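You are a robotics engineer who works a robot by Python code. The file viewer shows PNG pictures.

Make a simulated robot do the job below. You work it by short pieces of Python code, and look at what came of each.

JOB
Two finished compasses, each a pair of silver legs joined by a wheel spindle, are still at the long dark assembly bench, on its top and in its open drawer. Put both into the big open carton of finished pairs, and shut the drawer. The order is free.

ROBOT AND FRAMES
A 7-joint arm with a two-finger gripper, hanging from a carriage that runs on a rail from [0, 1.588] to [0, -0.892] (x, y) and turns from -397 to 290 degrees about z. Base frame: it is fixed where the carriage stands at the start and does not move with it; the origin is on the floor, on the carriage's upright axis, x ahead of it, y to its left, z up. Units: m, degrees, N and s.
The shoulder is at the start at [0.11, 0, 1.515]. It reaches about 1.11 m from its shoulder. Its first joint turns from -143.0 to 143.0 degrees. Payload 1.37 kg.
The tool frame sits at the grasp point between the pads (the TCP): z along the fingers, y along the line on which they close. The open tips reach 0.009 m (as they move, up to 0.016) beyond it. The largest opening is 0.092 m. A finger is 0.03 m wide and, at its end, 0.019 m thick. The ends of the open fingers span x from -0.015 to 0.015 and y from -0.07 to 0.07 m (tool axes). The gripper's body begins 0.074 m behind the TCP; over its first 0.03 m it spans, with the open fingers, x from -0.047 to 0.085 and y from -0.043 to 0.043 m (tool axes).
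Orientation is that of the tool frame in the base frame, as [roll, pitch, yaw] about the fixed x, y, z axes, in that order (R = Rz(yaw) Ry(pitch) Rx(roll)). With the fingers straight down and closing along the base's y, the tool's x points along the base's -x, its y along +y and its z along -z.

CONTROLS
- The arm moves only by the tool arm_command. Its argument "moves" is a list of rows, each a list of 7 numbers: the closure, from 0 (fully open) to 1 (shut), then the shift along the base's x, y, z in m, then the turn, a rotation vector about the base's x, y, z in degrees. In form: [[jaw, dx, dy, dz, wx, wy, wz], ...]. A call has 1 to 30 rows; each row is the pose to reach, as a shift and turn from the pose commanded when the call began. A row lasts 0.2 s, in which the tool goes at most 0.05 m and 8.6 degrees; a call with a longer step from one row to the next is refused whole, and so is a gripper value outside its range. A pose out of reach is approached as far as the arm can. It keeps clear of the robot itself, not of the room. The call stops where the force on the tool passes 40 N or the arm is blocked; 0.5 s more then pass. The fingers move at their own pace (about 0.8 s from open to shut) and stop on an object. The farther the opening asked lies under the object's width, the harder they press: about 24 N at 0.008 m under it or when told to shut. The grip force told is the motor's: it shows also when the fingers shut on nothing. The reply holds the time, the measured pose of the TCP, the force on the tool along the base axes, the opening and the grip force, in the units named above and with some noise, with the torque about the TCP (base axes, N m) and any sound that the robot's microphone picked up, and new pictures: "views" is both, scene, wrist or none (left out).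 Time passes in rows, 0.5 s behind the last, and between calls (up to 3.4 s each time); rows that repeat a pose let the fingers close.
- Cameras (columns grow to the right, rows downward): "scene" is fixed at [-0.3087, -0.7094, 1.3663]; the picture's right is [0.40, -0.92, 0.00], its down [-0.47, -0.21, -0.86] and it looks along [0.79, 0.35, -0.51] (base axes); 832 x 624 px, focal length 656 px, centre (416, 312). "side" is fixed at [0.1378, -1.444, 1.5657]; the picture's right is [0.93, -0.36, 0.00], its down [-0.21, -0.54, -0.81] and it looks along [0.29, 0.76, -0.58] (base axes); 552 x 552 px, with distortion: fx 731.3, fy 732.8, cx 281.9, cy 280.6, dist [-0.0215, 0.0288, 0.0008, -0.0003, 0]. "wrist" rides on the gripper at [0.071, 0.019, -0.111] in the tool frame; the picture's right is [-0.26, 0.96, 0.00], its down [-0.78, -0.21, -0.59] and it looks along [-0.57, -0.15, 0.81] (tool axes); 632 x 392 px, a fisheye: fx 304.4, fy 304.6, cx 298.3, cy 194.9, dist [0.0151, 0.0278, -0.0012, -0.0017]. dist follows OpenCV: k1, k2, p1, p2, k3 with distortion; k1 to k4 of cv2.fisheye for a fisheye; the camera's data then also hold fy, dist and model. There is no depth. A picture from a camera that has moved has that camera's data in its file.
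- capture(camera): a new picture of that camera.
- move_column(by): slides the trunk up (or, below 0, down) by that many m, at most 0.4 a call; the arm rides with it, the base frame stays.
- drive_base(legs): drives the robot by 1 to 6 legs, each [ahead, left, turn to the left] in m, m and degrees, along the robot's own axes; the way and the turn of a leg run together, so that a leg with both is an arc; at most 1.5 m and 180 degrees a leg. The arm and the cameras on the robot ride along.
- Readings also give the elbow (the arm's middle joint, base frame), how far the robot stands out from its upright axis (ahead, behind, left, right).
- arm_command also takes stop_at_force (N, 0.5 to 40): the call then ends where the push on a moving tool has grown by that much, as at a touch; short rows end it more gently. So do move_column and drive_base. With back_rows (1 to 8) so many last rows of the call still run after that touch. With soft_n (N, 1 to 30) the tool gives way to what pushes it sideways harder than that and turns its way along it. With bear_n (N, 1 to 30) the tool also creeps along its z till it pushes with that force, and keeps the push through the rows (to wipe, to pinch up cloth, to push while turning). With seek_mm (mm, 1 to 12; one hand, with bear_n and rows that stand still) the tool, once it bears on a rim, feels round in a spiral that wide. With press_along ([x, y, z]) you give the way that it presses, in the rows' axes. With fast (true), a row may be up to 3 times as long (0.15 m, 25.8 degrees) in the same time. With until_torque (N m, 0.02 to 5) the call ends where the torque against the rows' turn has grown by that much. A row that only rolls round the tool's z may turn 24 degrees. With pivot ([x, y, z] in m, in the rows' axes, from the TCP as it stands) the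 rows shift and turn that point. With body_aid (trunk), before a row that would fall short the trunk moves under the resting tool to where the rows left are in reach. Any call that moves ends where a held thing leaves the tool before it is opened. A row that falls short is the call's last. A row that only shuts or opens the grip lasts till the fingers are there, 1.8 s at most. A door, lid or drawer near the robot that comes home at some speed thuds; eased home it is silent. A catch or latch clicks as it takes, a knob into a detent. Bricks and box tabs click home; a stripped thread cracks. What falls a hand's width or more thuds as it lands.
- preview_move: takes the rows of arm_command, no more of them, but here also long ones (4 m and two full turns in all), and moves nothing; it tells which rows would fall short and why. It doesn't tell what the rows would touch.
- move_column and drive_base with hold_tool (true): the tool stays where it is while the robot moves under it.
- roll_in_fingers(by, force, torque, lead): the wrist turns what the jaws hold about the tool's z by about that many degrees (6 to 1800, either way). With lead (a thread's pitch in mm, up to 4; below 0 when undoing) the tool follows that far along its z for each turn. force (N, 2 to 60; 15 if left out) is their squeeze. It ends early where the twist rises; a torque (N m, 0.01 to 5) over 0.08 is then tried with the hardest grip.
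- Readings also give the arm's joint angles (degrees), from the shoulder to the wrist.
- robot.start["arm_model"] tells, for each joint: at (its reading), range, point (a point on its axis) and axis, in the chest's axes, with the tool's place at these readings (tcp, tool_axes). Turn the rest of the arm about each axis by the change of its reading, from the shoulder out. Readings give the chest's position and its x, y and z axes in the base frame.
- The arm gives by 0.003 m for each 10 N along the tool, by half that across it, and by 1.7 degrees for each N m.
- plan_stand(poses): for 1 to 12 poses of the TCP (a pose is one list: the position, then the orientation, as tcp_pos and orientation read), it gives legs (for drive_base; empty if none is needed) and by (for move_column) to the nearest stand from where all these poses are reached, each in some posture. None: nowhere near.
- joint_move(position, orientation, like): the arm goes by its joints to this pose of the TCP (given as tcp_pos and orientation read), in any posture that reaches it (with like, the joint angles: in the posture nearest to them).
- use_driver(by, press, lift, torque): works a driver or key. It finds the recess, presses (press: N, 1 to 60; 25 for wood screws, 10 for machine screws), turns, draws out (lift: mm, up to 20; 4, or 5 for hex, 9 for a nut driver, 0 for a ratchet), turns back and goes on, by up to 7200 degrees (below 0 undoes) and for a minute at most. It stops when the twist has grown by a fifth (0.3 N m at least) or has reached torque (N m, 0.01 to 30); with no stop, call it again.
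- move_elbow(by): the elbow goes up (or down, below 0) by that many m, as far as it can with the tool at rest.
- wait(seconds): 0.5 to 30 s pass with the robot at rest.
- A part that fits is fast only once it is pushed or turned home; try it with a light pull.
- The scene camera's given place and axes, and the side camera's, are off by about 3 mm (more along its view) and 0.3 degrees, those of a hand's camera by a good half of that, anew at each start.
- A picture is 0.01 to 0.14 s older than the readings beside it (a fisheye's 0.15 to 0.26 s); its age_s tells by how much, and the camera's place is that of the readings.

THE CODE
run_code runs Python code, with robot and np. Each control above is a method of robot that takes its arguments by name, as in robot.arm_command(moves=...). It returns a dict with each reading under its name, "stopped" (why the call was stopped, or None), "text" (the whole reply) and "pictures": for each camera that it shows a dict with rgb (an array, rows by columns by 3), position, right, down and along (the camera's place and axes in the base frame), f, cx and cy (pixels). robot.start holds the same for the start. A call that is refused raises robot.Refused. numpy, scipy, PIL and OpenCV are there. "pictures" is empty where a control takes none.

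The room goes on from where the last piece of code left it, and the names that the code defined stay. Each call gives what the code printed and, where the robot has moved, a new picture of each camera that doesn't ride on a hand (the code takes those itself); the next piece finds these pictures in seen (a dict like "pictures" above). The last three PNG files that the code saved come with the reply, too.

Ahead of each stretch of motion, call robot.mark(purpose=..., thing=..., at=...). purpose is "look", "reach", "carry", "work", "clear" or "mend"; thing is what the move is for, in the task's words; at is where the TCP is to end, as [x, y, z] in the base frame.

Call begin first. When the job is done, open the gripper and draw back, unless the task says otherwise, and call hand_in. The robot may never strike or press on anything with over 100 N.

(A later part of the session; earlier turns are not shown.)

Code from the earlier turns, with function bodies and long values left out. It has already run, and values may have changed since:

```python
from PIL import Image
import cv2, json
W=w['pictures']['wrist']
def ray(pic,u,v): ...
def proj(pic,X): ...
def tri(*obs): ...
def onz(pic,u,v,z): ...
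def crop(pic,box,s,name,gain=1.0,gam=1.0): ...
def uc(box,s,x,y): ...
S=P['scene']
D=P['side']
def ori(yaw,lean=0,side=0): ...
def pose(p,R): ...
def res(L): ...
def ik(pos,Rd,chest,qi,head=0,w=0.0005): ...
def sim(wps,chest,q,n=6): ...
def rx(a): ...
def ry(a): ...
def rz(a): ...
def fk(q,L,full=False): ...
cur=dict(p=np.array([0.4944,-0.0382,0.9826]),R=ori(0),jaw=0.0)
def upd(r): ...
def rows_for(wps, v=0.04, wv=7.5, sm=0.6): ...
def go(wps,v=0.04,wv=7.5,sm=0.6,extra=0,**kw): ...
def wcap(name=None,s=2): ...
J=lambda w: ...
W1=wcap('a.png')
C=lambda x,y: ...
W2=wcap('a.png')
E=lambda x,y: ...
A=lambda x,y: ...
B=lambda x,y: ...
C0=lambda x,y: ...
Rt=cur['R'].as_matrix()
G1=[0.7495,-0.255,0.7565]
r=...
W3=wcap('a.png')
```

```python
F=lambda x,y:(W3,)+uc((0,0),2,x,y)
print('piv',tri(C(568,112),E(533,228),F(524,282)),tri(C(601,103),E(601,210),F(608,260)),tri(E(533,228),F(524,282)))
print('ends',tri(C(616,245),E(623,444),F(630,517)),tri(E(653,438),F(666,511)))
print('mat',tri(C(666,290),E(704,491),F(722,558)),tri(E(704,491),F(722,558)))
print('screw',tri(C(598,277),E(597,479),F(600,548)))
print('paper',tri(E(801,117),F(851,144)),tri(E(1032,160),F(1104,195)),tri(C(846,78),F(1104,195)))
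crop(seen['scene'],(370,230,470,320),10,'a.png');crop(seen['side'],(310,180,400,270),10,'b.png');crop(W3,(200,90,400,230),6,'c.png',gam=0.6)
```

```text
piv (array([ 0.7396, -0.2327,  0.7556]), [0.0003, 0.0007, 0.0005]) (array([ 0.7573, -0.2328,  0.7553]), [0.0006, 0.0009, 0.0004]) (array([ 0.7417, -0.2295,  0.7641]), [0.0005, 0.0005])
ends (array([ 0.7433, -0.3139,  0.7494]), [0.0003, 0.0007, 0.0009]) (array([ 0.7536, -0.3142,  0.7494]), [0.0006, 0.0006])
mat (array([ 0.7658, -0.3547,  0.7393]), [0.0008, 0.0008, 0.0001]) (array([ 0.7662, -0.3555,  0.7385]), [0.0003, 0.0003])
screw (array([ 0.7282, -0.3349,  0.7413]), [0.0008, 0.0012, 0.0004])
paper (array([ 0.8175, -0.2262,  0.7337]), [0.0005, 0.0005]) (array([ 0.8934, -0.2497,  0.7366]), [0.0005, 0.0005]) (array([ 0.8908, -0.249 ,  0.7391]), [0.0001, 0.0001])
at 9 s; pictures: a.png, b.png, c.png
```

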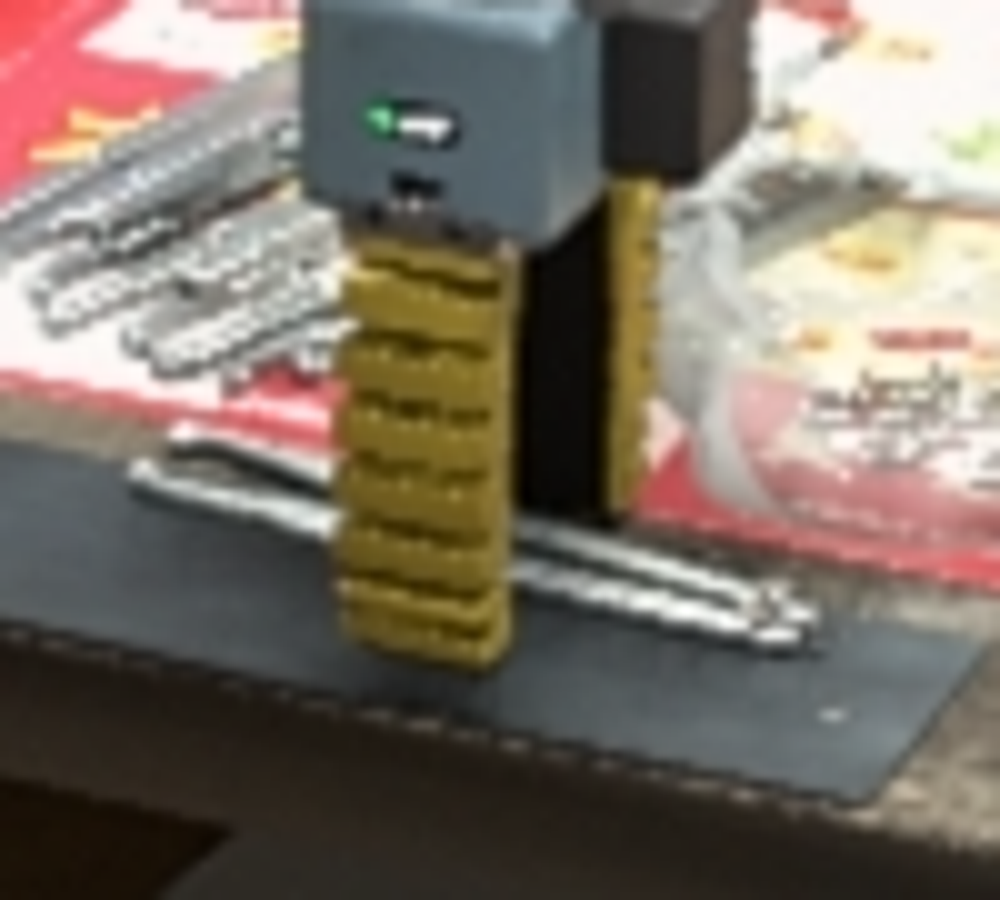

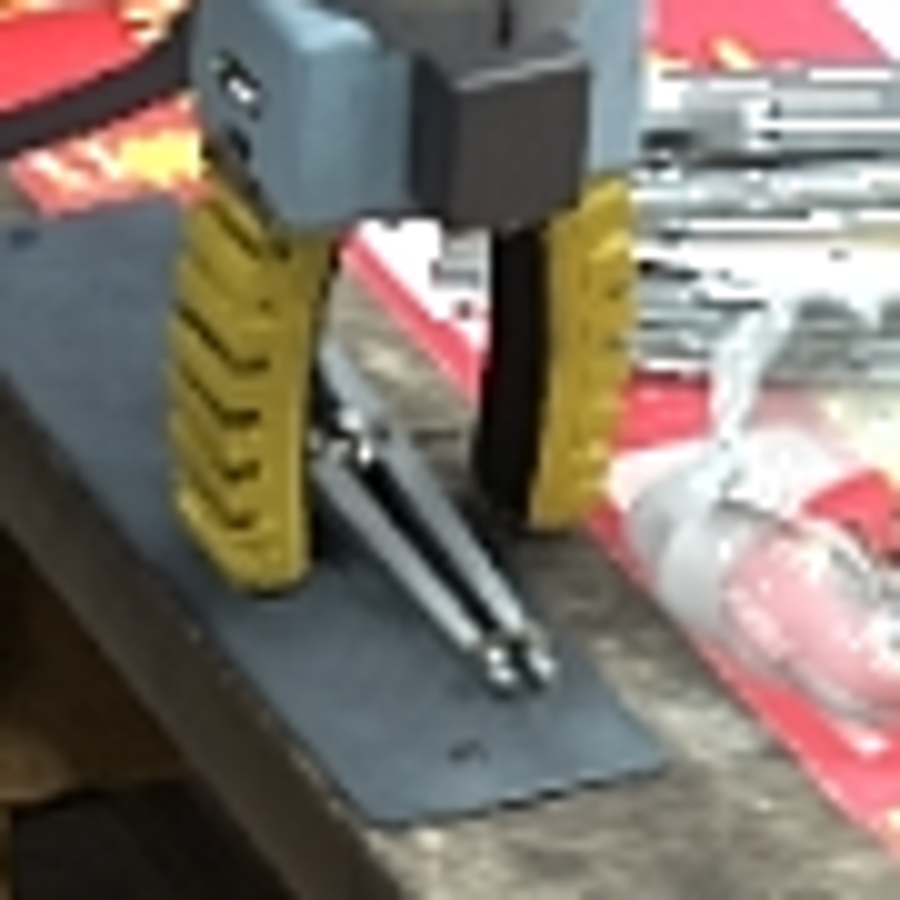

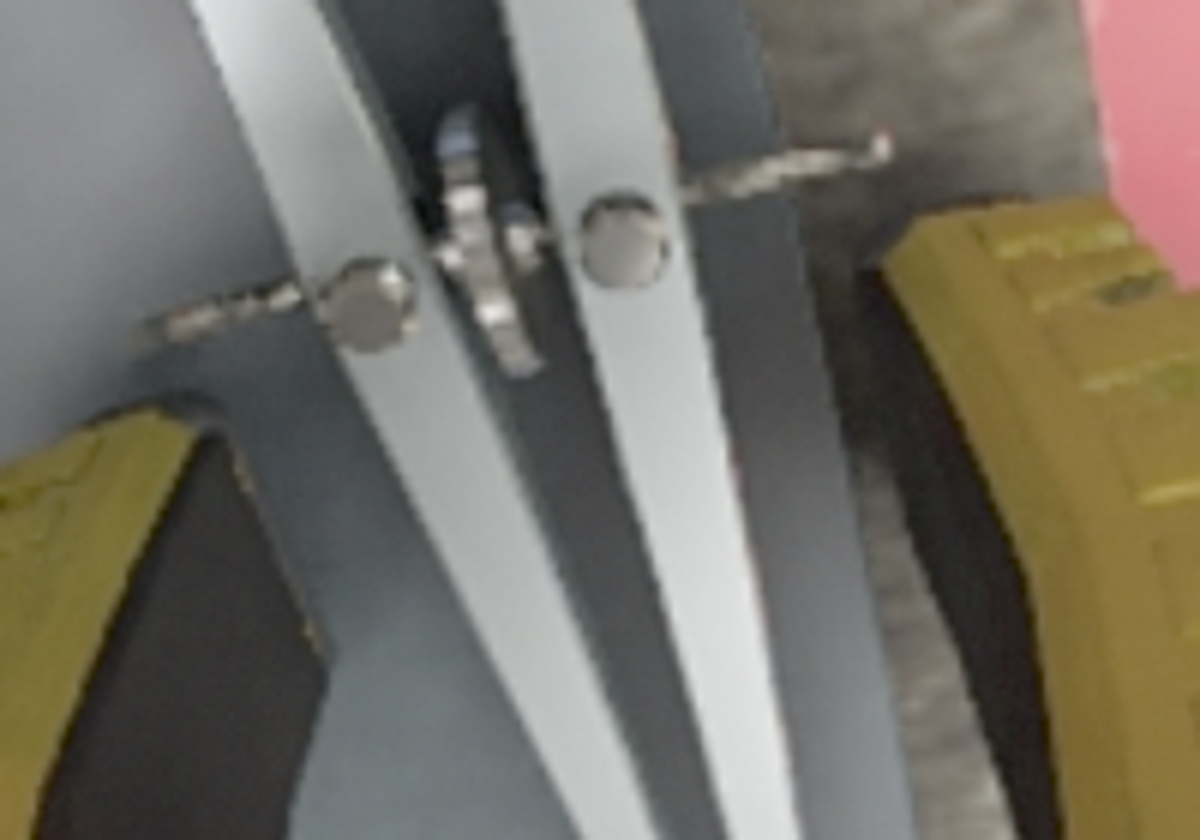

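```python
r=robot.arm_command(moves=[[J(0.012),0,0,0,0,0,0]]);cur['jaw']=J(0.012);print(r['text']);upd(r)
W4=wcap('a.png')
```

```text
time: 10.1
tcp_pos: [0.749, -0.2539, 0.7602]
orientation: [179.8, -0.2, 89.9]
ft_force: [-0.8, 0.7, 2.8]
mean force: [-0.82, 0.47, 1.88]
torque: [0.03, 0.03, 0.0]
grip_width: 0.02
grip_force: 17.7
joint angles: [0.3, 25.8, 14.4, 1.3, 6.3, -28.1, 61.0]
elbow: [0.5595, -0.1502, 1.0846]
joints allow a turn about the tool's z of: [110.0, -240.0]
trunk travel left (down, up): [-0.177, 0.404]
robot x, y, heading: [-0.0003, -0.0045, 0.1]
stands out: [0.816, 0.14, 0.1, 0.319]
chest position: [-0.0003, -0.0001, 1.2607]
chest axes: [[1.0, 0.0, 0.0001], [0.0, 1.0, 0.0], [-0.0001, 0.0, 1.0]]
at 10 s; pictures: scene, side, a.png
```

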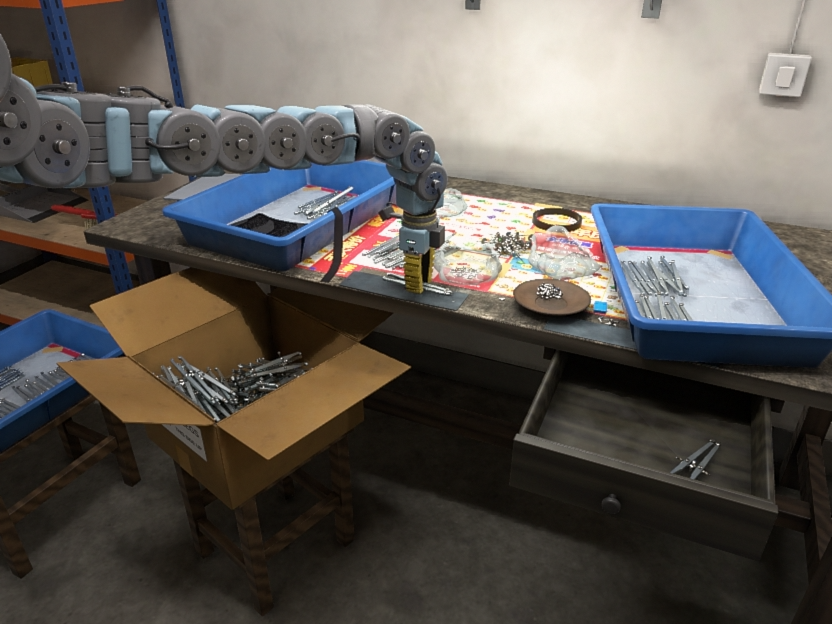

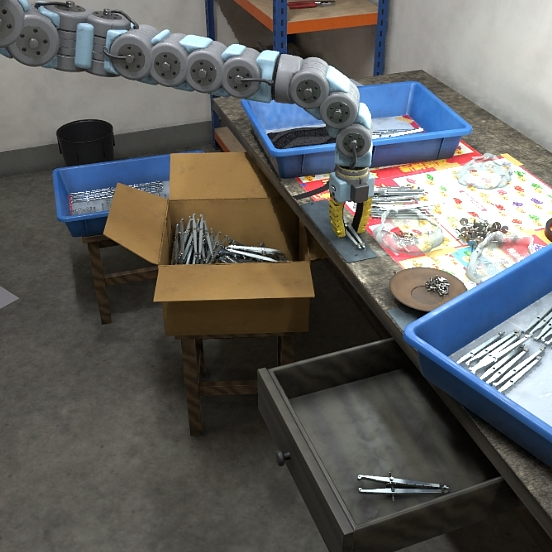

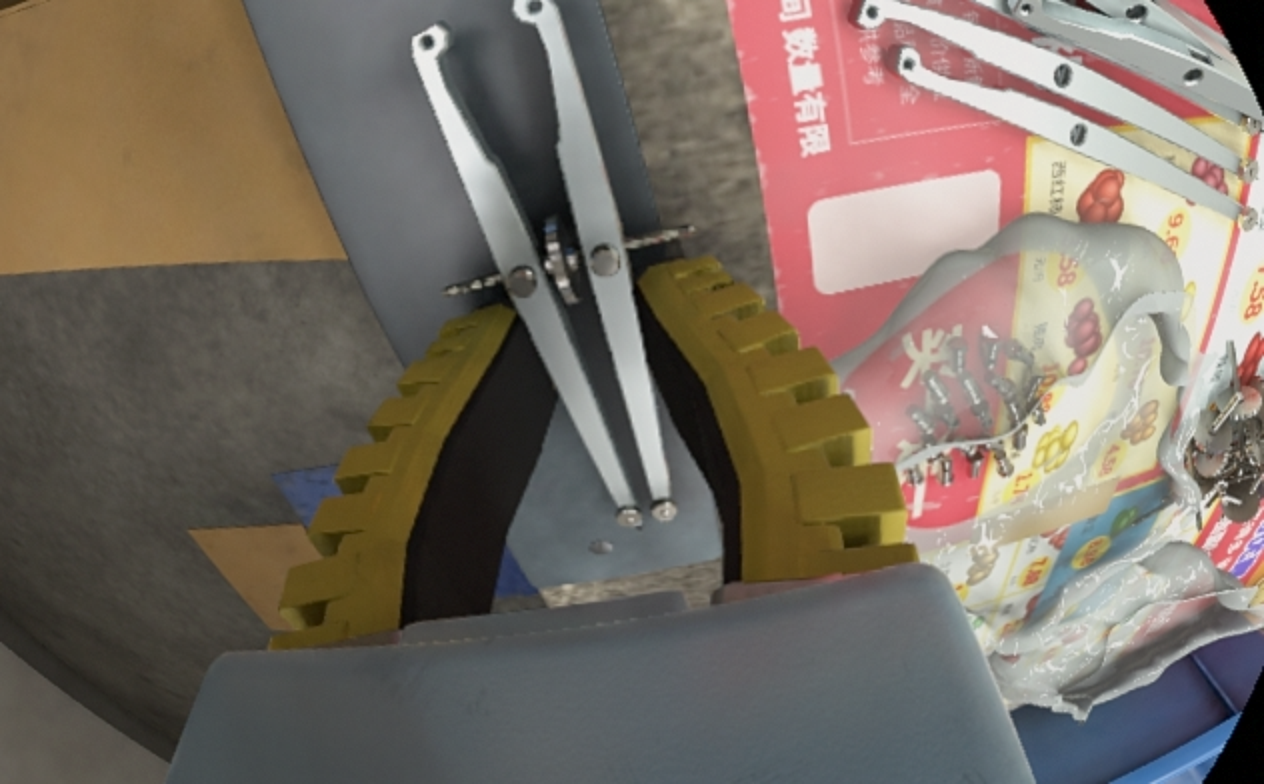

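```python
jg=cur['jaw'];cur['p']=np.array([0.7498,-0.255,0.760]);cur['R']=ori(-90)
wp=[([0.745,-0.252,0.803],ori(-90),jg),([0.655,-0.185,0.79],ori(-68),jg),([0.545,-0.02,0.73],ori(-30),jg),([0.525,0.02,0.66],ori(-18),jg)]
pv=robot.preview_move(moves=rows_for(wp,v=0.035));print(pv['text'])
if pv['text'].startswith('every'):
    robot.mark(purpose='carry',thing='finished compass from the bench top to the carton',at=[0.525,0.02,0.54])
    r=go(wp,v=0.035)
    W5=wcap('a.png')
```

```text
every row is in reach
time: 14.6
tcp_pos: [0.5246, 0.017, 0.6595]
orientation: [179.9, 0.0, 161.9]
ft_force: [0.1, -0.3, 0.3]
torque: [-0.03, 0.0, 0.02]
grip_width: 0.0191
grip_force: 16.7
joint angles: [-19.5, 1.7, 30.0, 27.2, 62.9, -34.7, 54.4]
elbow: [0.3447, -0.12, 0.9235]
joints allow a turn about the tool's z of: [120.0, -220.0]
trunk travel left (down, up): [-0.177, 0.404]
robot x, y, heading: [-0.0003, -0.0045, 0.1]
stands out: [0.593, 0.14, 0.1, 0.208]
chest position: [-0.0006, -0.0002, 1.2607]
chest axes: [[1.0, -0.0001, -0.0002], [0.0001, 1.0, -0.0001], [0.0002, 0.0001, 1.0]]
at 15 s; pictures: scene, side, a.png
```

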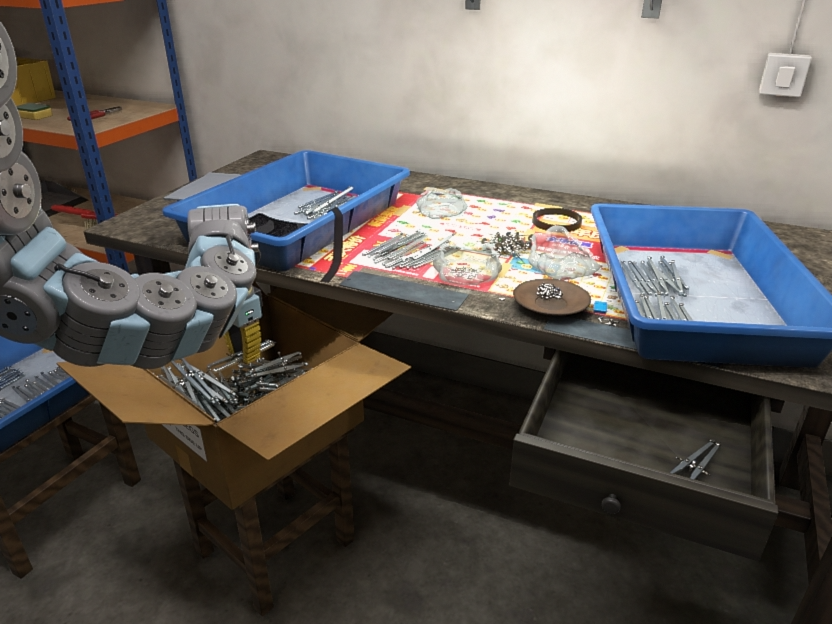

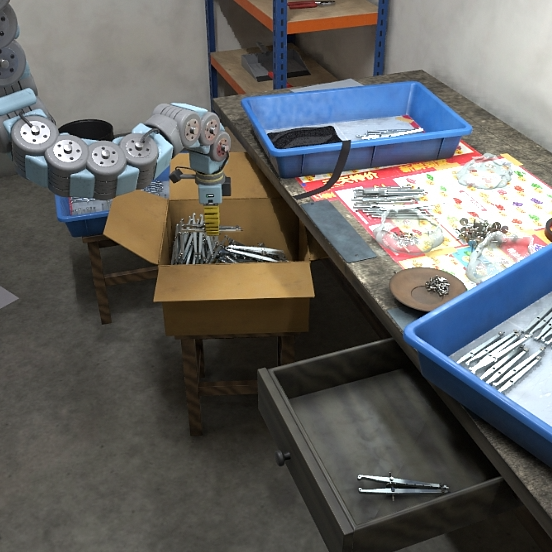

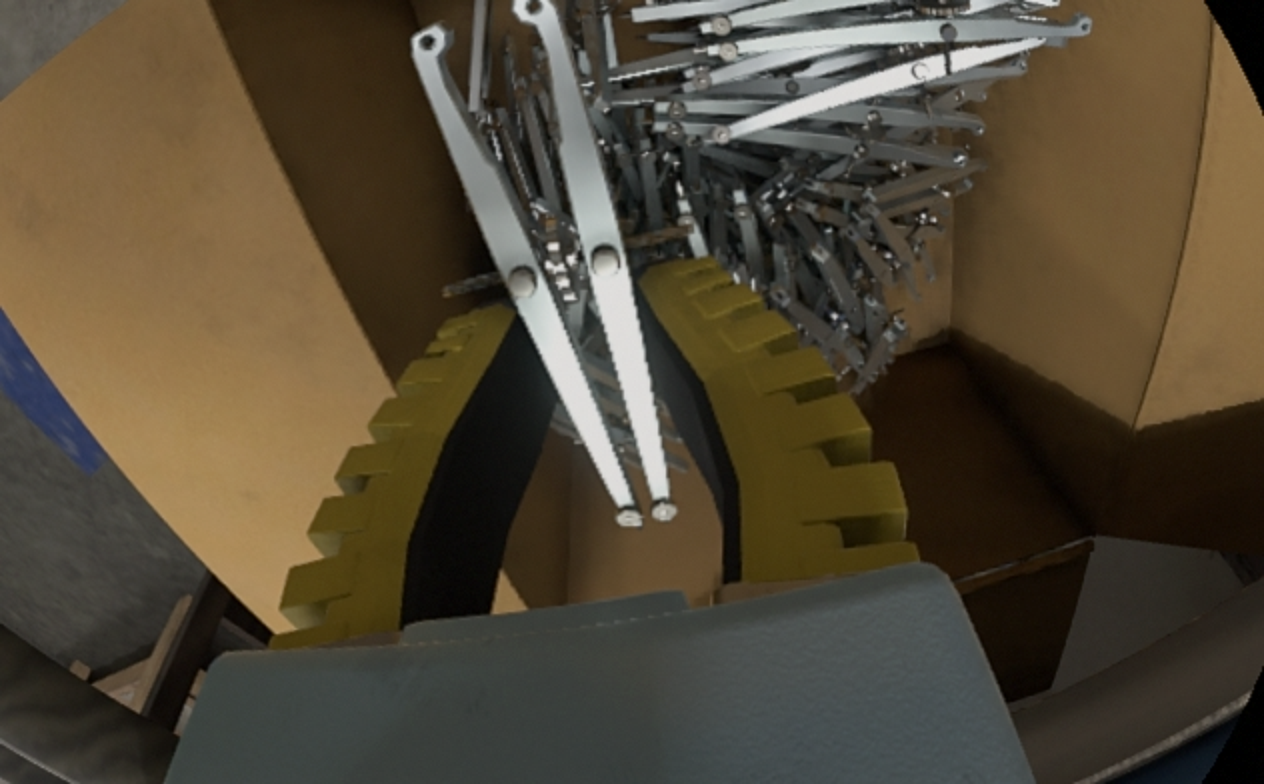

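```python
O=np.array([0.374,-0.020,0]);U=np.array([0.953,-0.303,0]);V=np.array([0.303,0.953,0])
def ortho(pic,z,res=0.001):
    uu,vv=np.meshgrid(np.arange(0,0.36,res),np.arange(0.32,0,-res))
    X=O+uu[...,None]*U+vv[...,None]*V+[0,0,z]
    m=proj(pic,X.reshape(-1,3)).reshape(*uu.shape,2).astype('float32')
    return cv2.remap(np.asarray(pic['rgb']).astype('uint8'),m[...,0],m[...,1],cv2.INTER_CUBIC)
im=np.vstack([np.hstack([ortho(p,0.53,0.0007) for p in pp]) for pp in ((W,W5),(S,D))])
Image.fromarray(im).save('a.png')
H=lambda x,y:(W5,)+uc((0,0),2,x,y)
C3=lambda x,y:(W,)+uc((180,0),3,x,y)
A=lambda x,y:(S,)+uc((40,250),3,x,y)
B=lambda x,y:(D,)+uc((90,140),5,x,y)
print(tri(H(721,134),C3(535,143)),tri(H(741,205),C3(550,183)),tri(H(682,195),C3(514,175)),tri(H(741,205),C3(550,183),B(693,533)),tri(H(682,195),C3(514,175),B(683,547)))
print((cur['p']-O)@U,(cur['p']-O)@V)
```

```text
(array([0.5377, 0.0701, 0.4981]), [0.0036, 0.0036]) (array([0.5487, 0.0624, 0.5615]), [0.0004, 0.0004]) (array([0.5447, 0.0452, 0.5336]), [0.0007, 0.0007]) (array([0.5596, 0.0632, 0.5483]), [0.0048, 0.0079, 0.0126]) (array([0.5468, 0.044 , 0.5533]), [0.009, 0.0056, 0.0145])
0.131783 0.083873
at 15 s; pictures: a.png
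```

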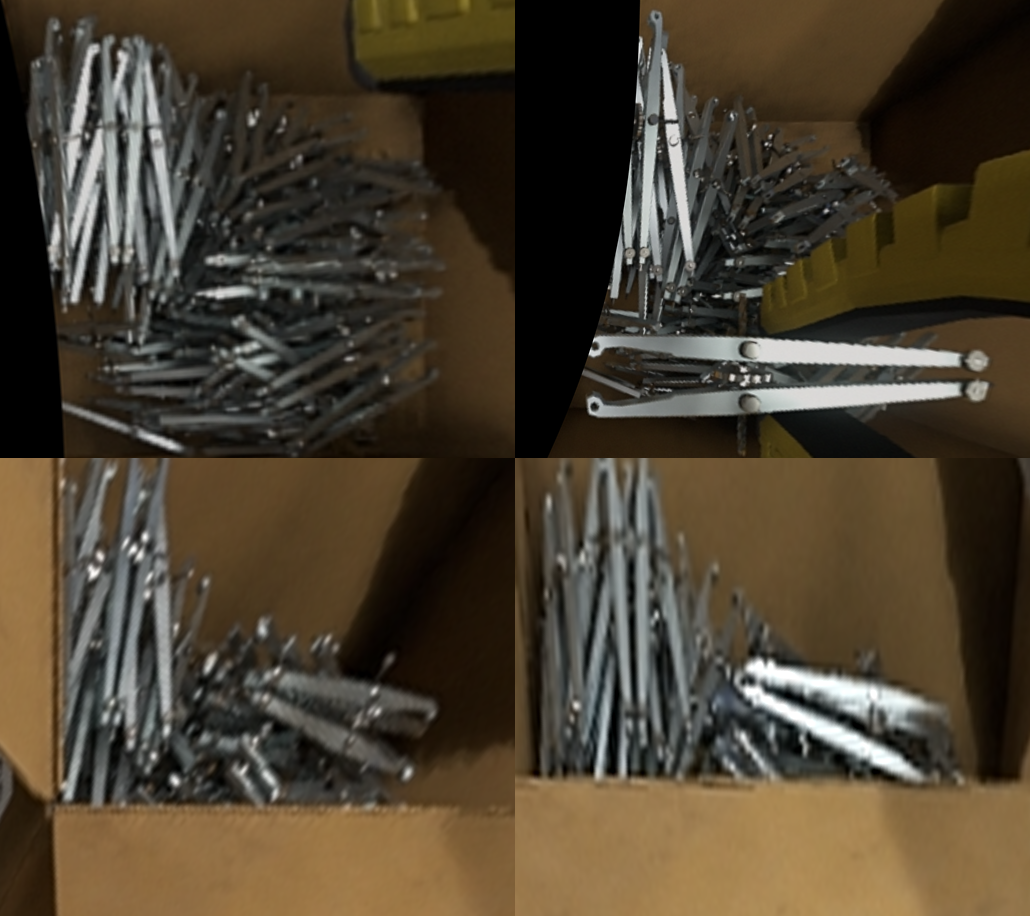

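```python
print(robot.preview_move(moves=[[jg,0,0,-0.08,0,0,0],[jg,0,0,-0.21,0,0,0]])['text'])
robot.mark(purpose='carry',thing='finished compass from the bench top into the carton',at=[0.524,0.018,0.51])
r=go([([0.524,0.018,0.575],ori(-18),jg)],v=0.035)
if not r['stopped']:
    r=go([([0.524,0.018,0.47],ori(-18),jg)],v=0.015,stop_at_force=3)
W6=wcap('a.png')
```

```text
every row is in reach
time: 16.0
tcp_pos: [0.5214, 0.0189, 0.575]
orientation: [179.8, -0.1, 162.0]
ft_force: [-0.1, -1.5, -0.6]
torque: [0.0, -0.01, -0.01]
grip_width: 0.0191
grip_force: 17.4
joint angles: [-30.1, 0.2, 27.1, 22.9, 54.4, -30.4, 49.3]
elbow: [0.3302, -0.0969, 0.877]
joints allow a turn about the tool's z of: [180.0, -220.0]
trunk travel left (down, up): [-0.177, 0.404]
robot x, y, heading: [-0.0003, -0.0045, 0.1]
stands out: [0.589, 0.14, 0.106, 0.189]
chest position: [-0.0005, -0.0001, 1.2607]
chest axes: [[1.0, 0.0, -0.0001], [0.0, 1.0, 0.0], [0.0001, 0.0, 1.0]]
time: 18.4
tcp_pos: [0.5225, 0.0178, 0.5368]
orientation: [179.8, -0.2, 162.0]
ft_force: [0.1, 0.3, 0.1]
torque: [-0.02, 0.03, 0.02]
grip_width: 0.0191
grip_force: 16.4
joint angles: [-34.6, 0.3, 25.1, 20.3, 50.6, -28.4, 46.0]
elbow: [0.3287, -0.0814, 0.8578]
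joints allow a turn about the tool's z of: [170.0, -220.0]
trunk travel left (down, up): [-0.177, 0.404]
robot x, y, heading: [-0.0003, -0.0045, 0.1]
stands out: [0.59, 0.14, 0.108, 0.174]
chest position: [-0.0005, -0.0002, 1.2607]
chest axes: [[1.0, 0.0, -0.0001], [0.0, 1.0, -0.0001], [0.0001, 0.0001, 1.0]]
stopped in row 4: the force on the tool changed by as much as was asked; the commanded pose now lies on the row's line, as far along as the tool got
at 18 s; pictures: scene, side, a.png
```

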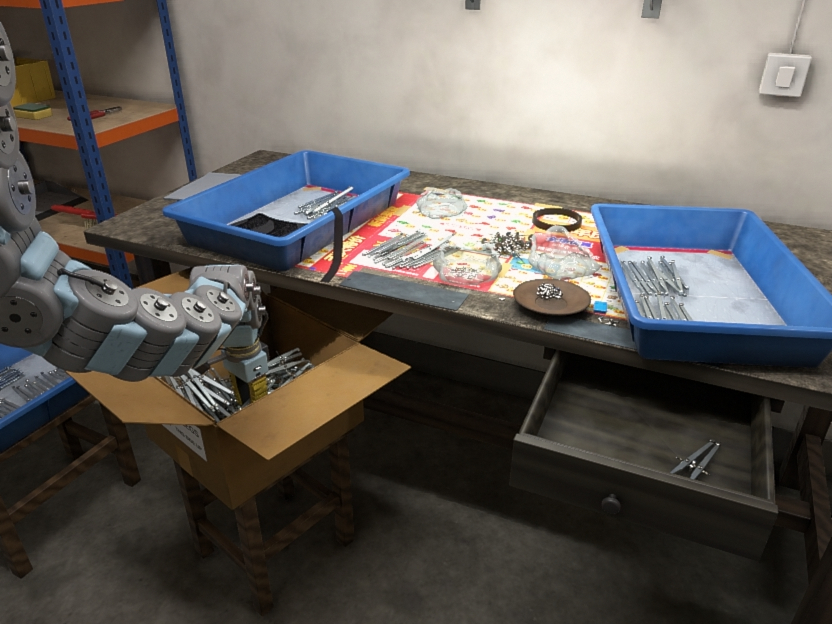

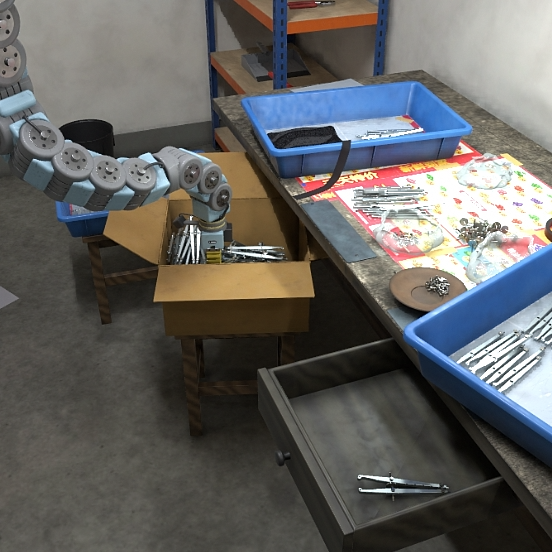

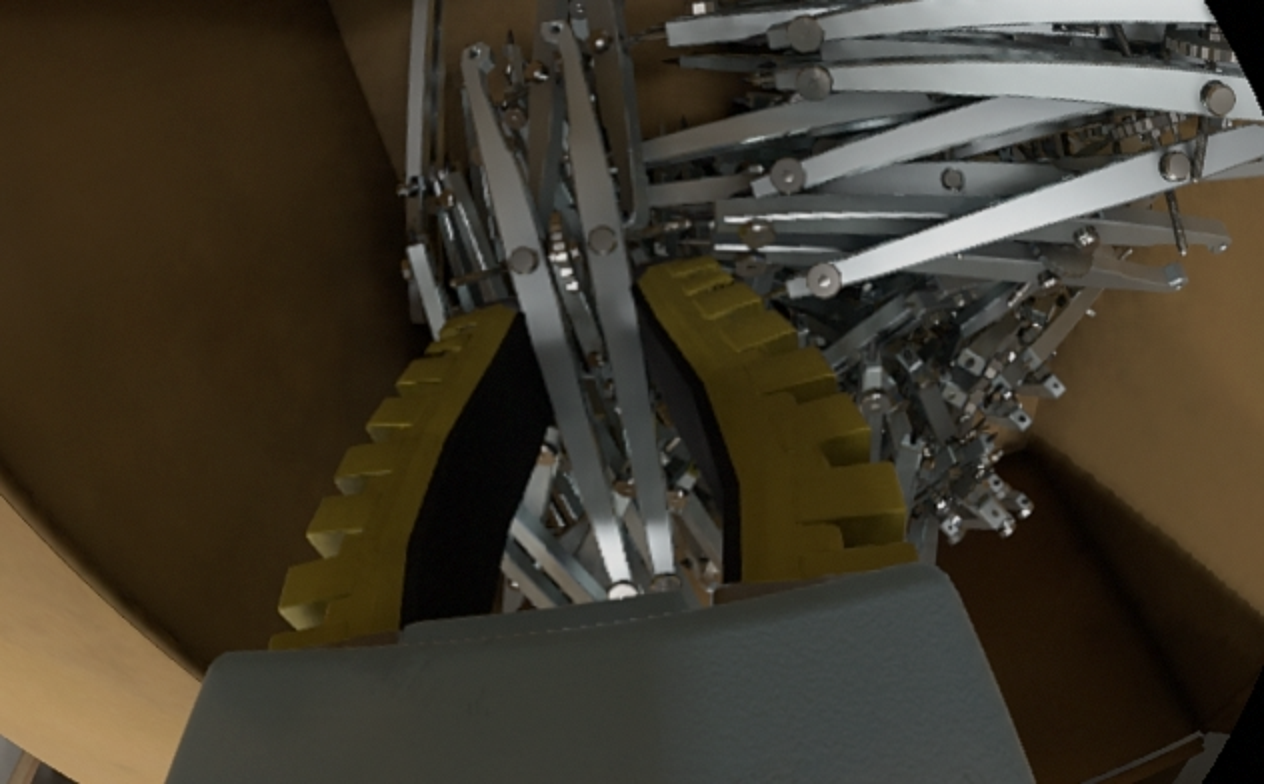

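```python
robot.mark(purpose='clear',thing='finished compass in the carton',at=[0.522,0.0,0.75])
jo=J(0.048)
r=robot.arm_command(moves=[[jo,0,0,0,0,0,0]]);cur['jaw']=jo;print(r['grip_width'],r['ft_force'],r['stopped'],r['text'].split('\n')[-1])
W7=wcap('a.png')
r=go([([0.523,0.018,0.64],ori(-18),jo),([0.522,0.0,0.75],ori(-20),jo)],v=0.04)
W8=wcap('b.png')
```

```text
0.0481 [-0.5, -1.2, 0.2] None chest axes: [[1.0, -0.0001, -0.0001], [0.0001, 1.0, -0.0004], [0.0001, 0.0004, 1.0]]
time: 21.8
tcp_pos: [0.5234, 0.0, 0.7502]
orientation: [179.9, 0.1, 160.3]
ft_force: [0.6, -0.3, -0.5]
torque: [-0.01, 0.0, -0.02]
grip_width: 0.0488
grip_force: 1.9
joint angles: [-6.1, 4.7, 30.5, 31.1, 73.6, -39.2, 59.9]
elbow: [0.3513, -0.1425, 0.9685]
joints allow a turn about the tool's z of: [110.0, -230.0]
trunk travel left (down, up): [-0.177, 0.404]
robot x, y, heading: [-0.0003, -0.0045, 0.1]
stands out: [0.592, 0.14, 0.1, 0.233]
chest position: [-0.0005, 0.001, 1.2602]
chest axes: [[1.0, 0.0, -0.0001], [0.0, 1.0, 0.0], [0.0001, 0.0, 1.0]]
at 22 s; pictures: scene, side, a.png, b.png
```

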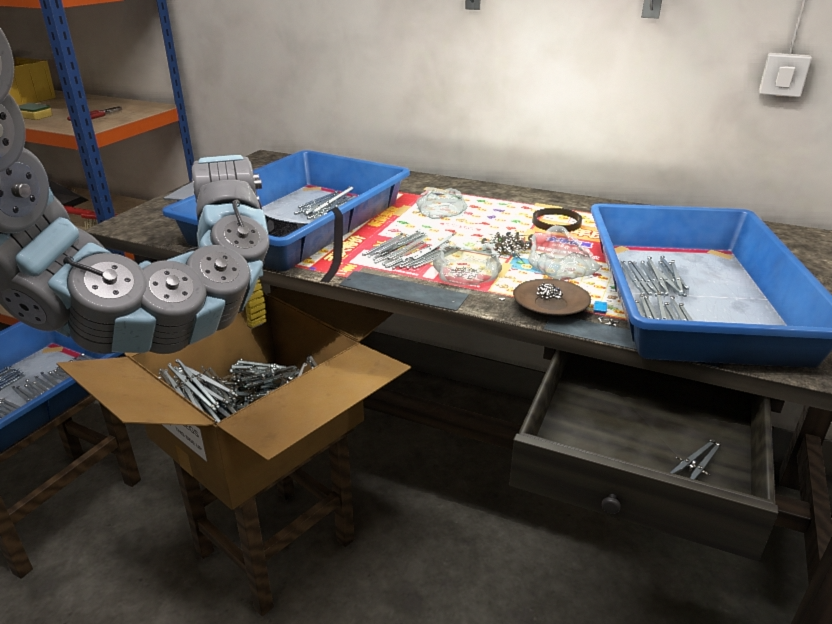

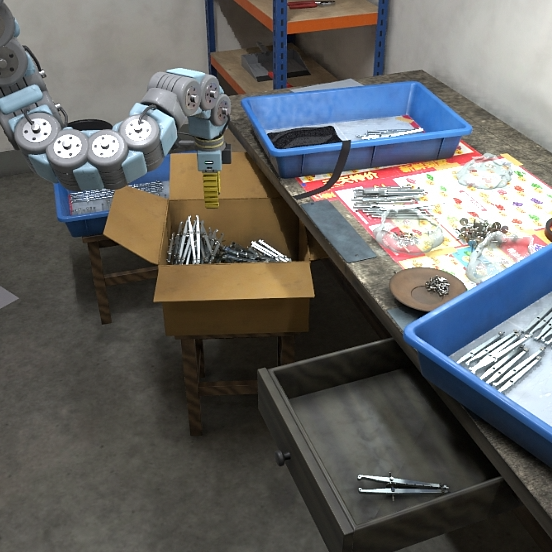

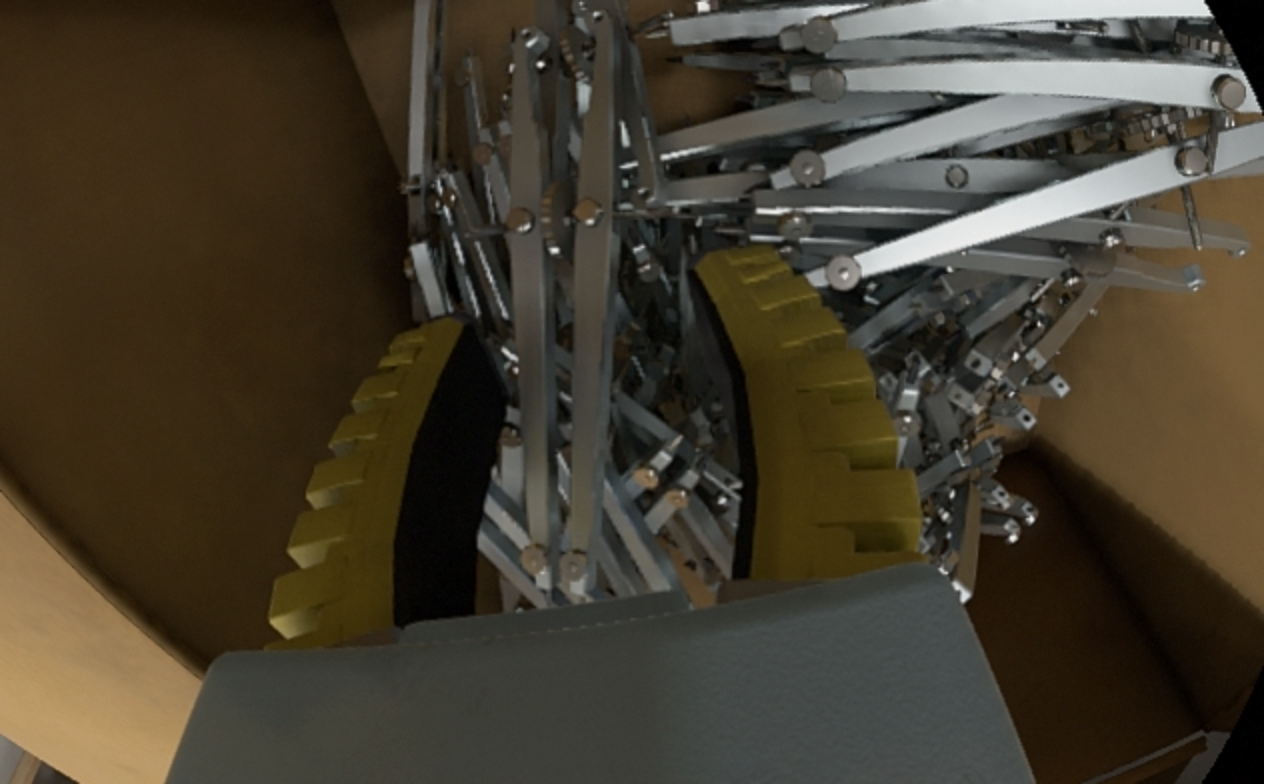

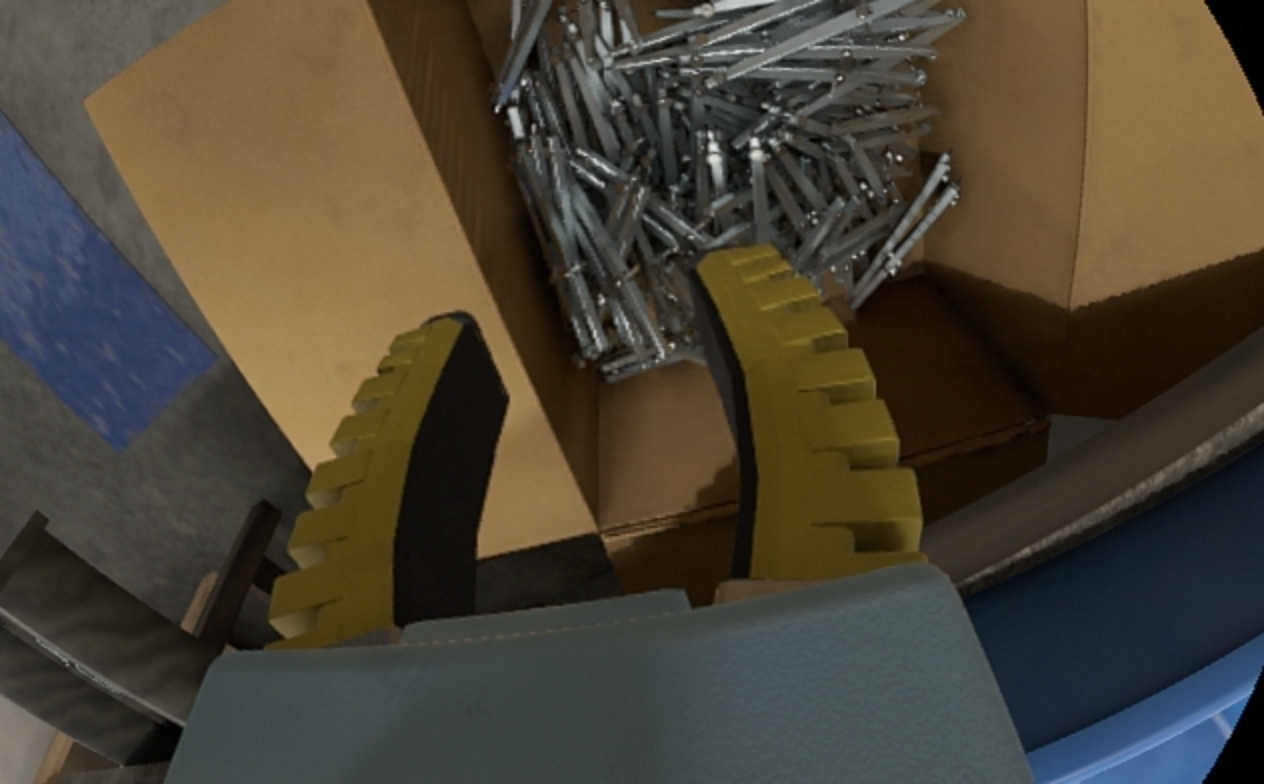

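```python
S8=seen['scene'];D8=seen['side']
im=np.vstack([np.hstack([ortho(p,0.50,0.0006) for p in pp]) for pp in ((W,W8),)])
Image.fromarray(im).save('a.png')
def two(p1,p2,box,s,name):
    ims=[Image.fromarray(np.asarray(p['rgb']).astype('uint8')).crop(box) for p in (p1,p2)]
    ims=[np.array(i.resize((i.width*s,i.height*s),Image.BICUBIC)) for i in ims]
    Image.fromarray(np.vstack(ims)).save(name)
two(S,S8,(140,335,330,430),6,'b.png');two(D,D8,(160,200,310,275),7,'c.png')
```

```text
at 22 s; pictures: a.png, b.png, c.png
```

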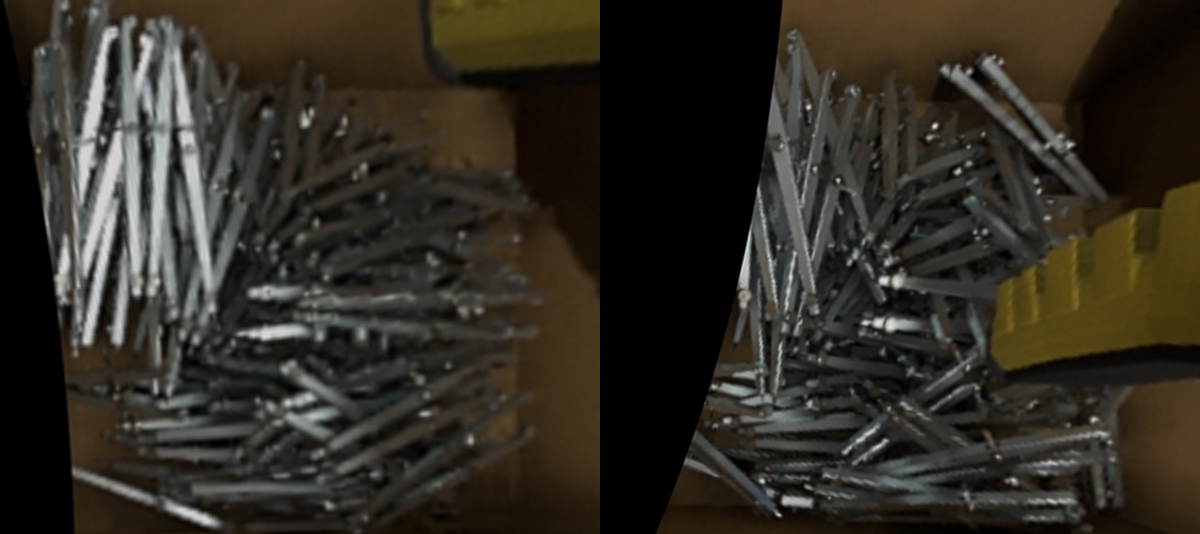

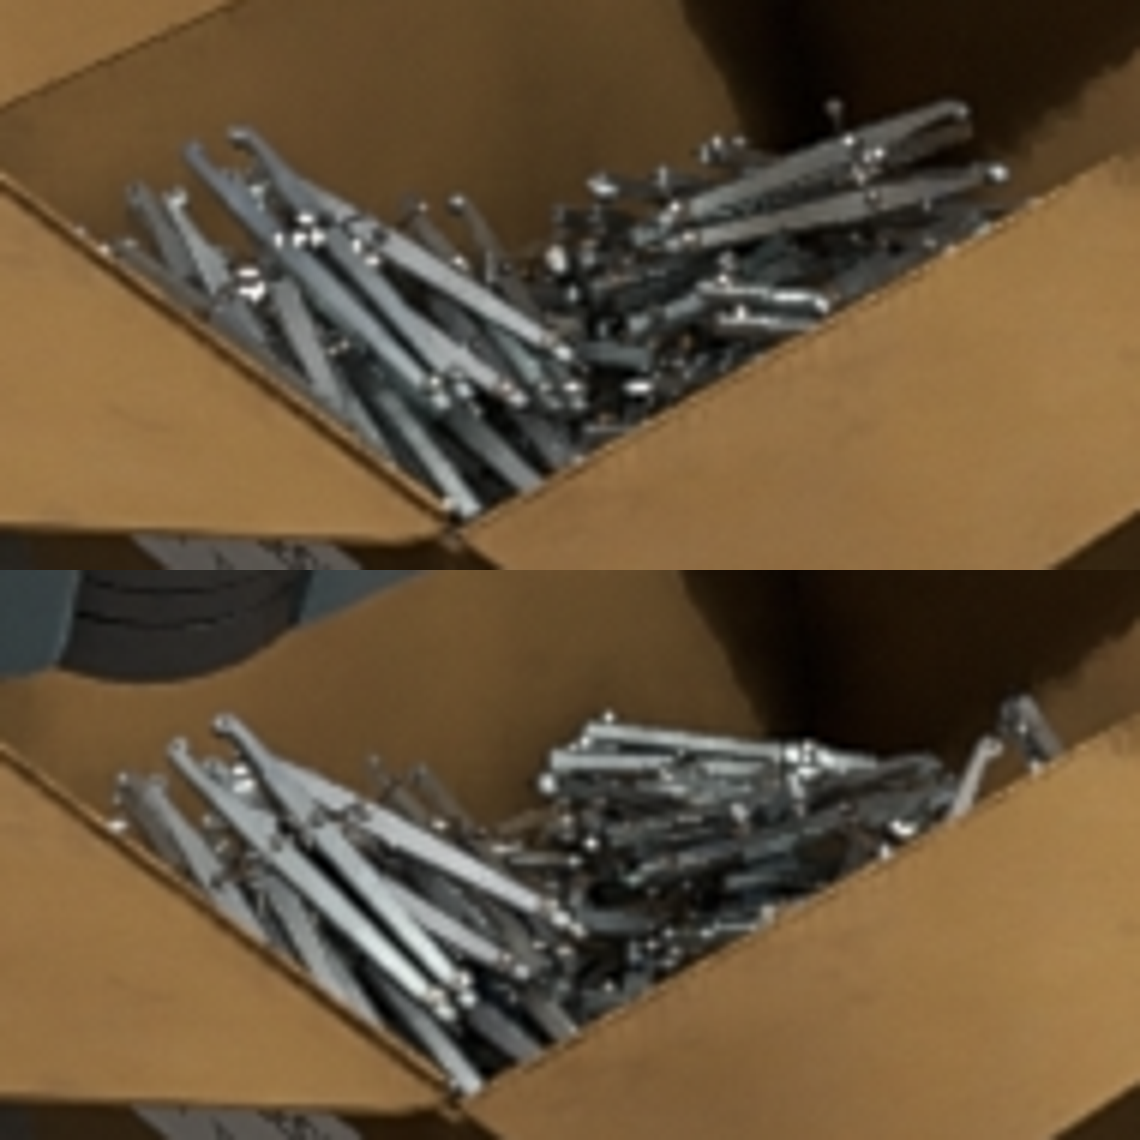

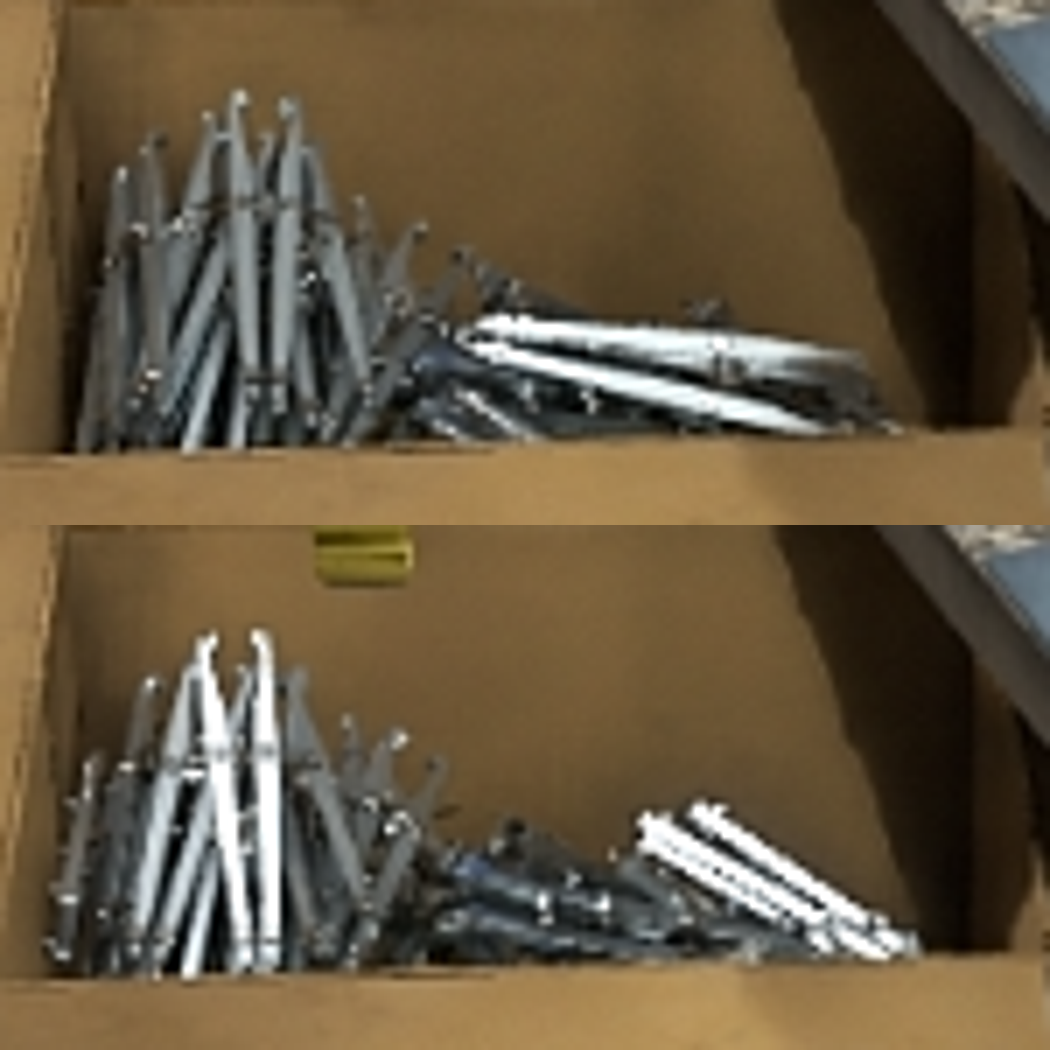

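```python
robot.mark(purpose='reach',thing='finished compass in the drawer',at=[0.59,-0.815,0.638])
r=robot.drive_base(legs=[[0,-0.40,0]]);print(r['text']);upd(r)
wp=[([0.565,-0.68,0.76],ori(-20),jo),([0.588,-0.81,0.75],ori(-20),jo)]
pv=robot.preview_move(moves=rows_for(wp+[([0.592,-0.817,0.632],ori(-20),jo)]));print(pv['text'])
W9=wcap('a.png')
if pv['text'].startswith('every') and not r['stopped']:
    r=go(wp)
    W10=wcap('b.png')
```

```text
time: 24.4
tcp_pos: [0.5247, -0.3984, 0.7519]
orientation: [180.0, 0.0, 160.3]
ft_force: [-0.5, -0.3, 0.5]
torque: [-0.01, -0.01, 0.0]
grip_width: 0.0488
grip_force: 2.5
joint angles: [-6.2, 4.8, 30.5, 31.0, 73.5, -39.3, 59.8]
elbow: [0.3526, -0.5422, 0.9711]
trunk travel left (down, up): [-0.178, 0.403]
robot x, y, heading: [-0.0002, -0.3977, 0.0]
stands out: [0.593, 0.14, 0.1, 0.233]
chest position: [0.0, -0.3974, 1.26]
chest axes: [[1.0, 0.0004, 0.0], [-0.0004, 1.0, -0.0001], [0.0, 0.0001, 1.0]]
every row is in reach
time: 27.5
tcp_pos: [0.5863, -0.8111, 0.7491]
orientation: [179.5, -0.1, 160.0]
ft_force: [-0.3, -0.2, 0.4]
torque: [0.03, 0.0, 0.0]
grip_width: 0.0488
grip_force: 2.4
joint angles: [1.3, 17.9, 27.6, 8.5, 30.0, -33.4, -24.8]
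elbow: [0.425, -0.6534, 1.0253]
joints allow a turn about the tool's z of: [200.0, -150.0]
trunk travel left (down, up): [-0.178, 0.403]
robot x, y, heading: [0.001, -0.4013, 0.1]
stands out: [0.654, 0.14, 0.1, 0.483]
chest position: [-0.0001, -0.3971, 1.2607]
chest axes: [[1.0, 0.0005, -0.0001], [-0.0005, 1.0, 0.0], [0.0001, 0.0, 1.0]]
at 27 s; pictures: scene, side, a.png, b.png
```

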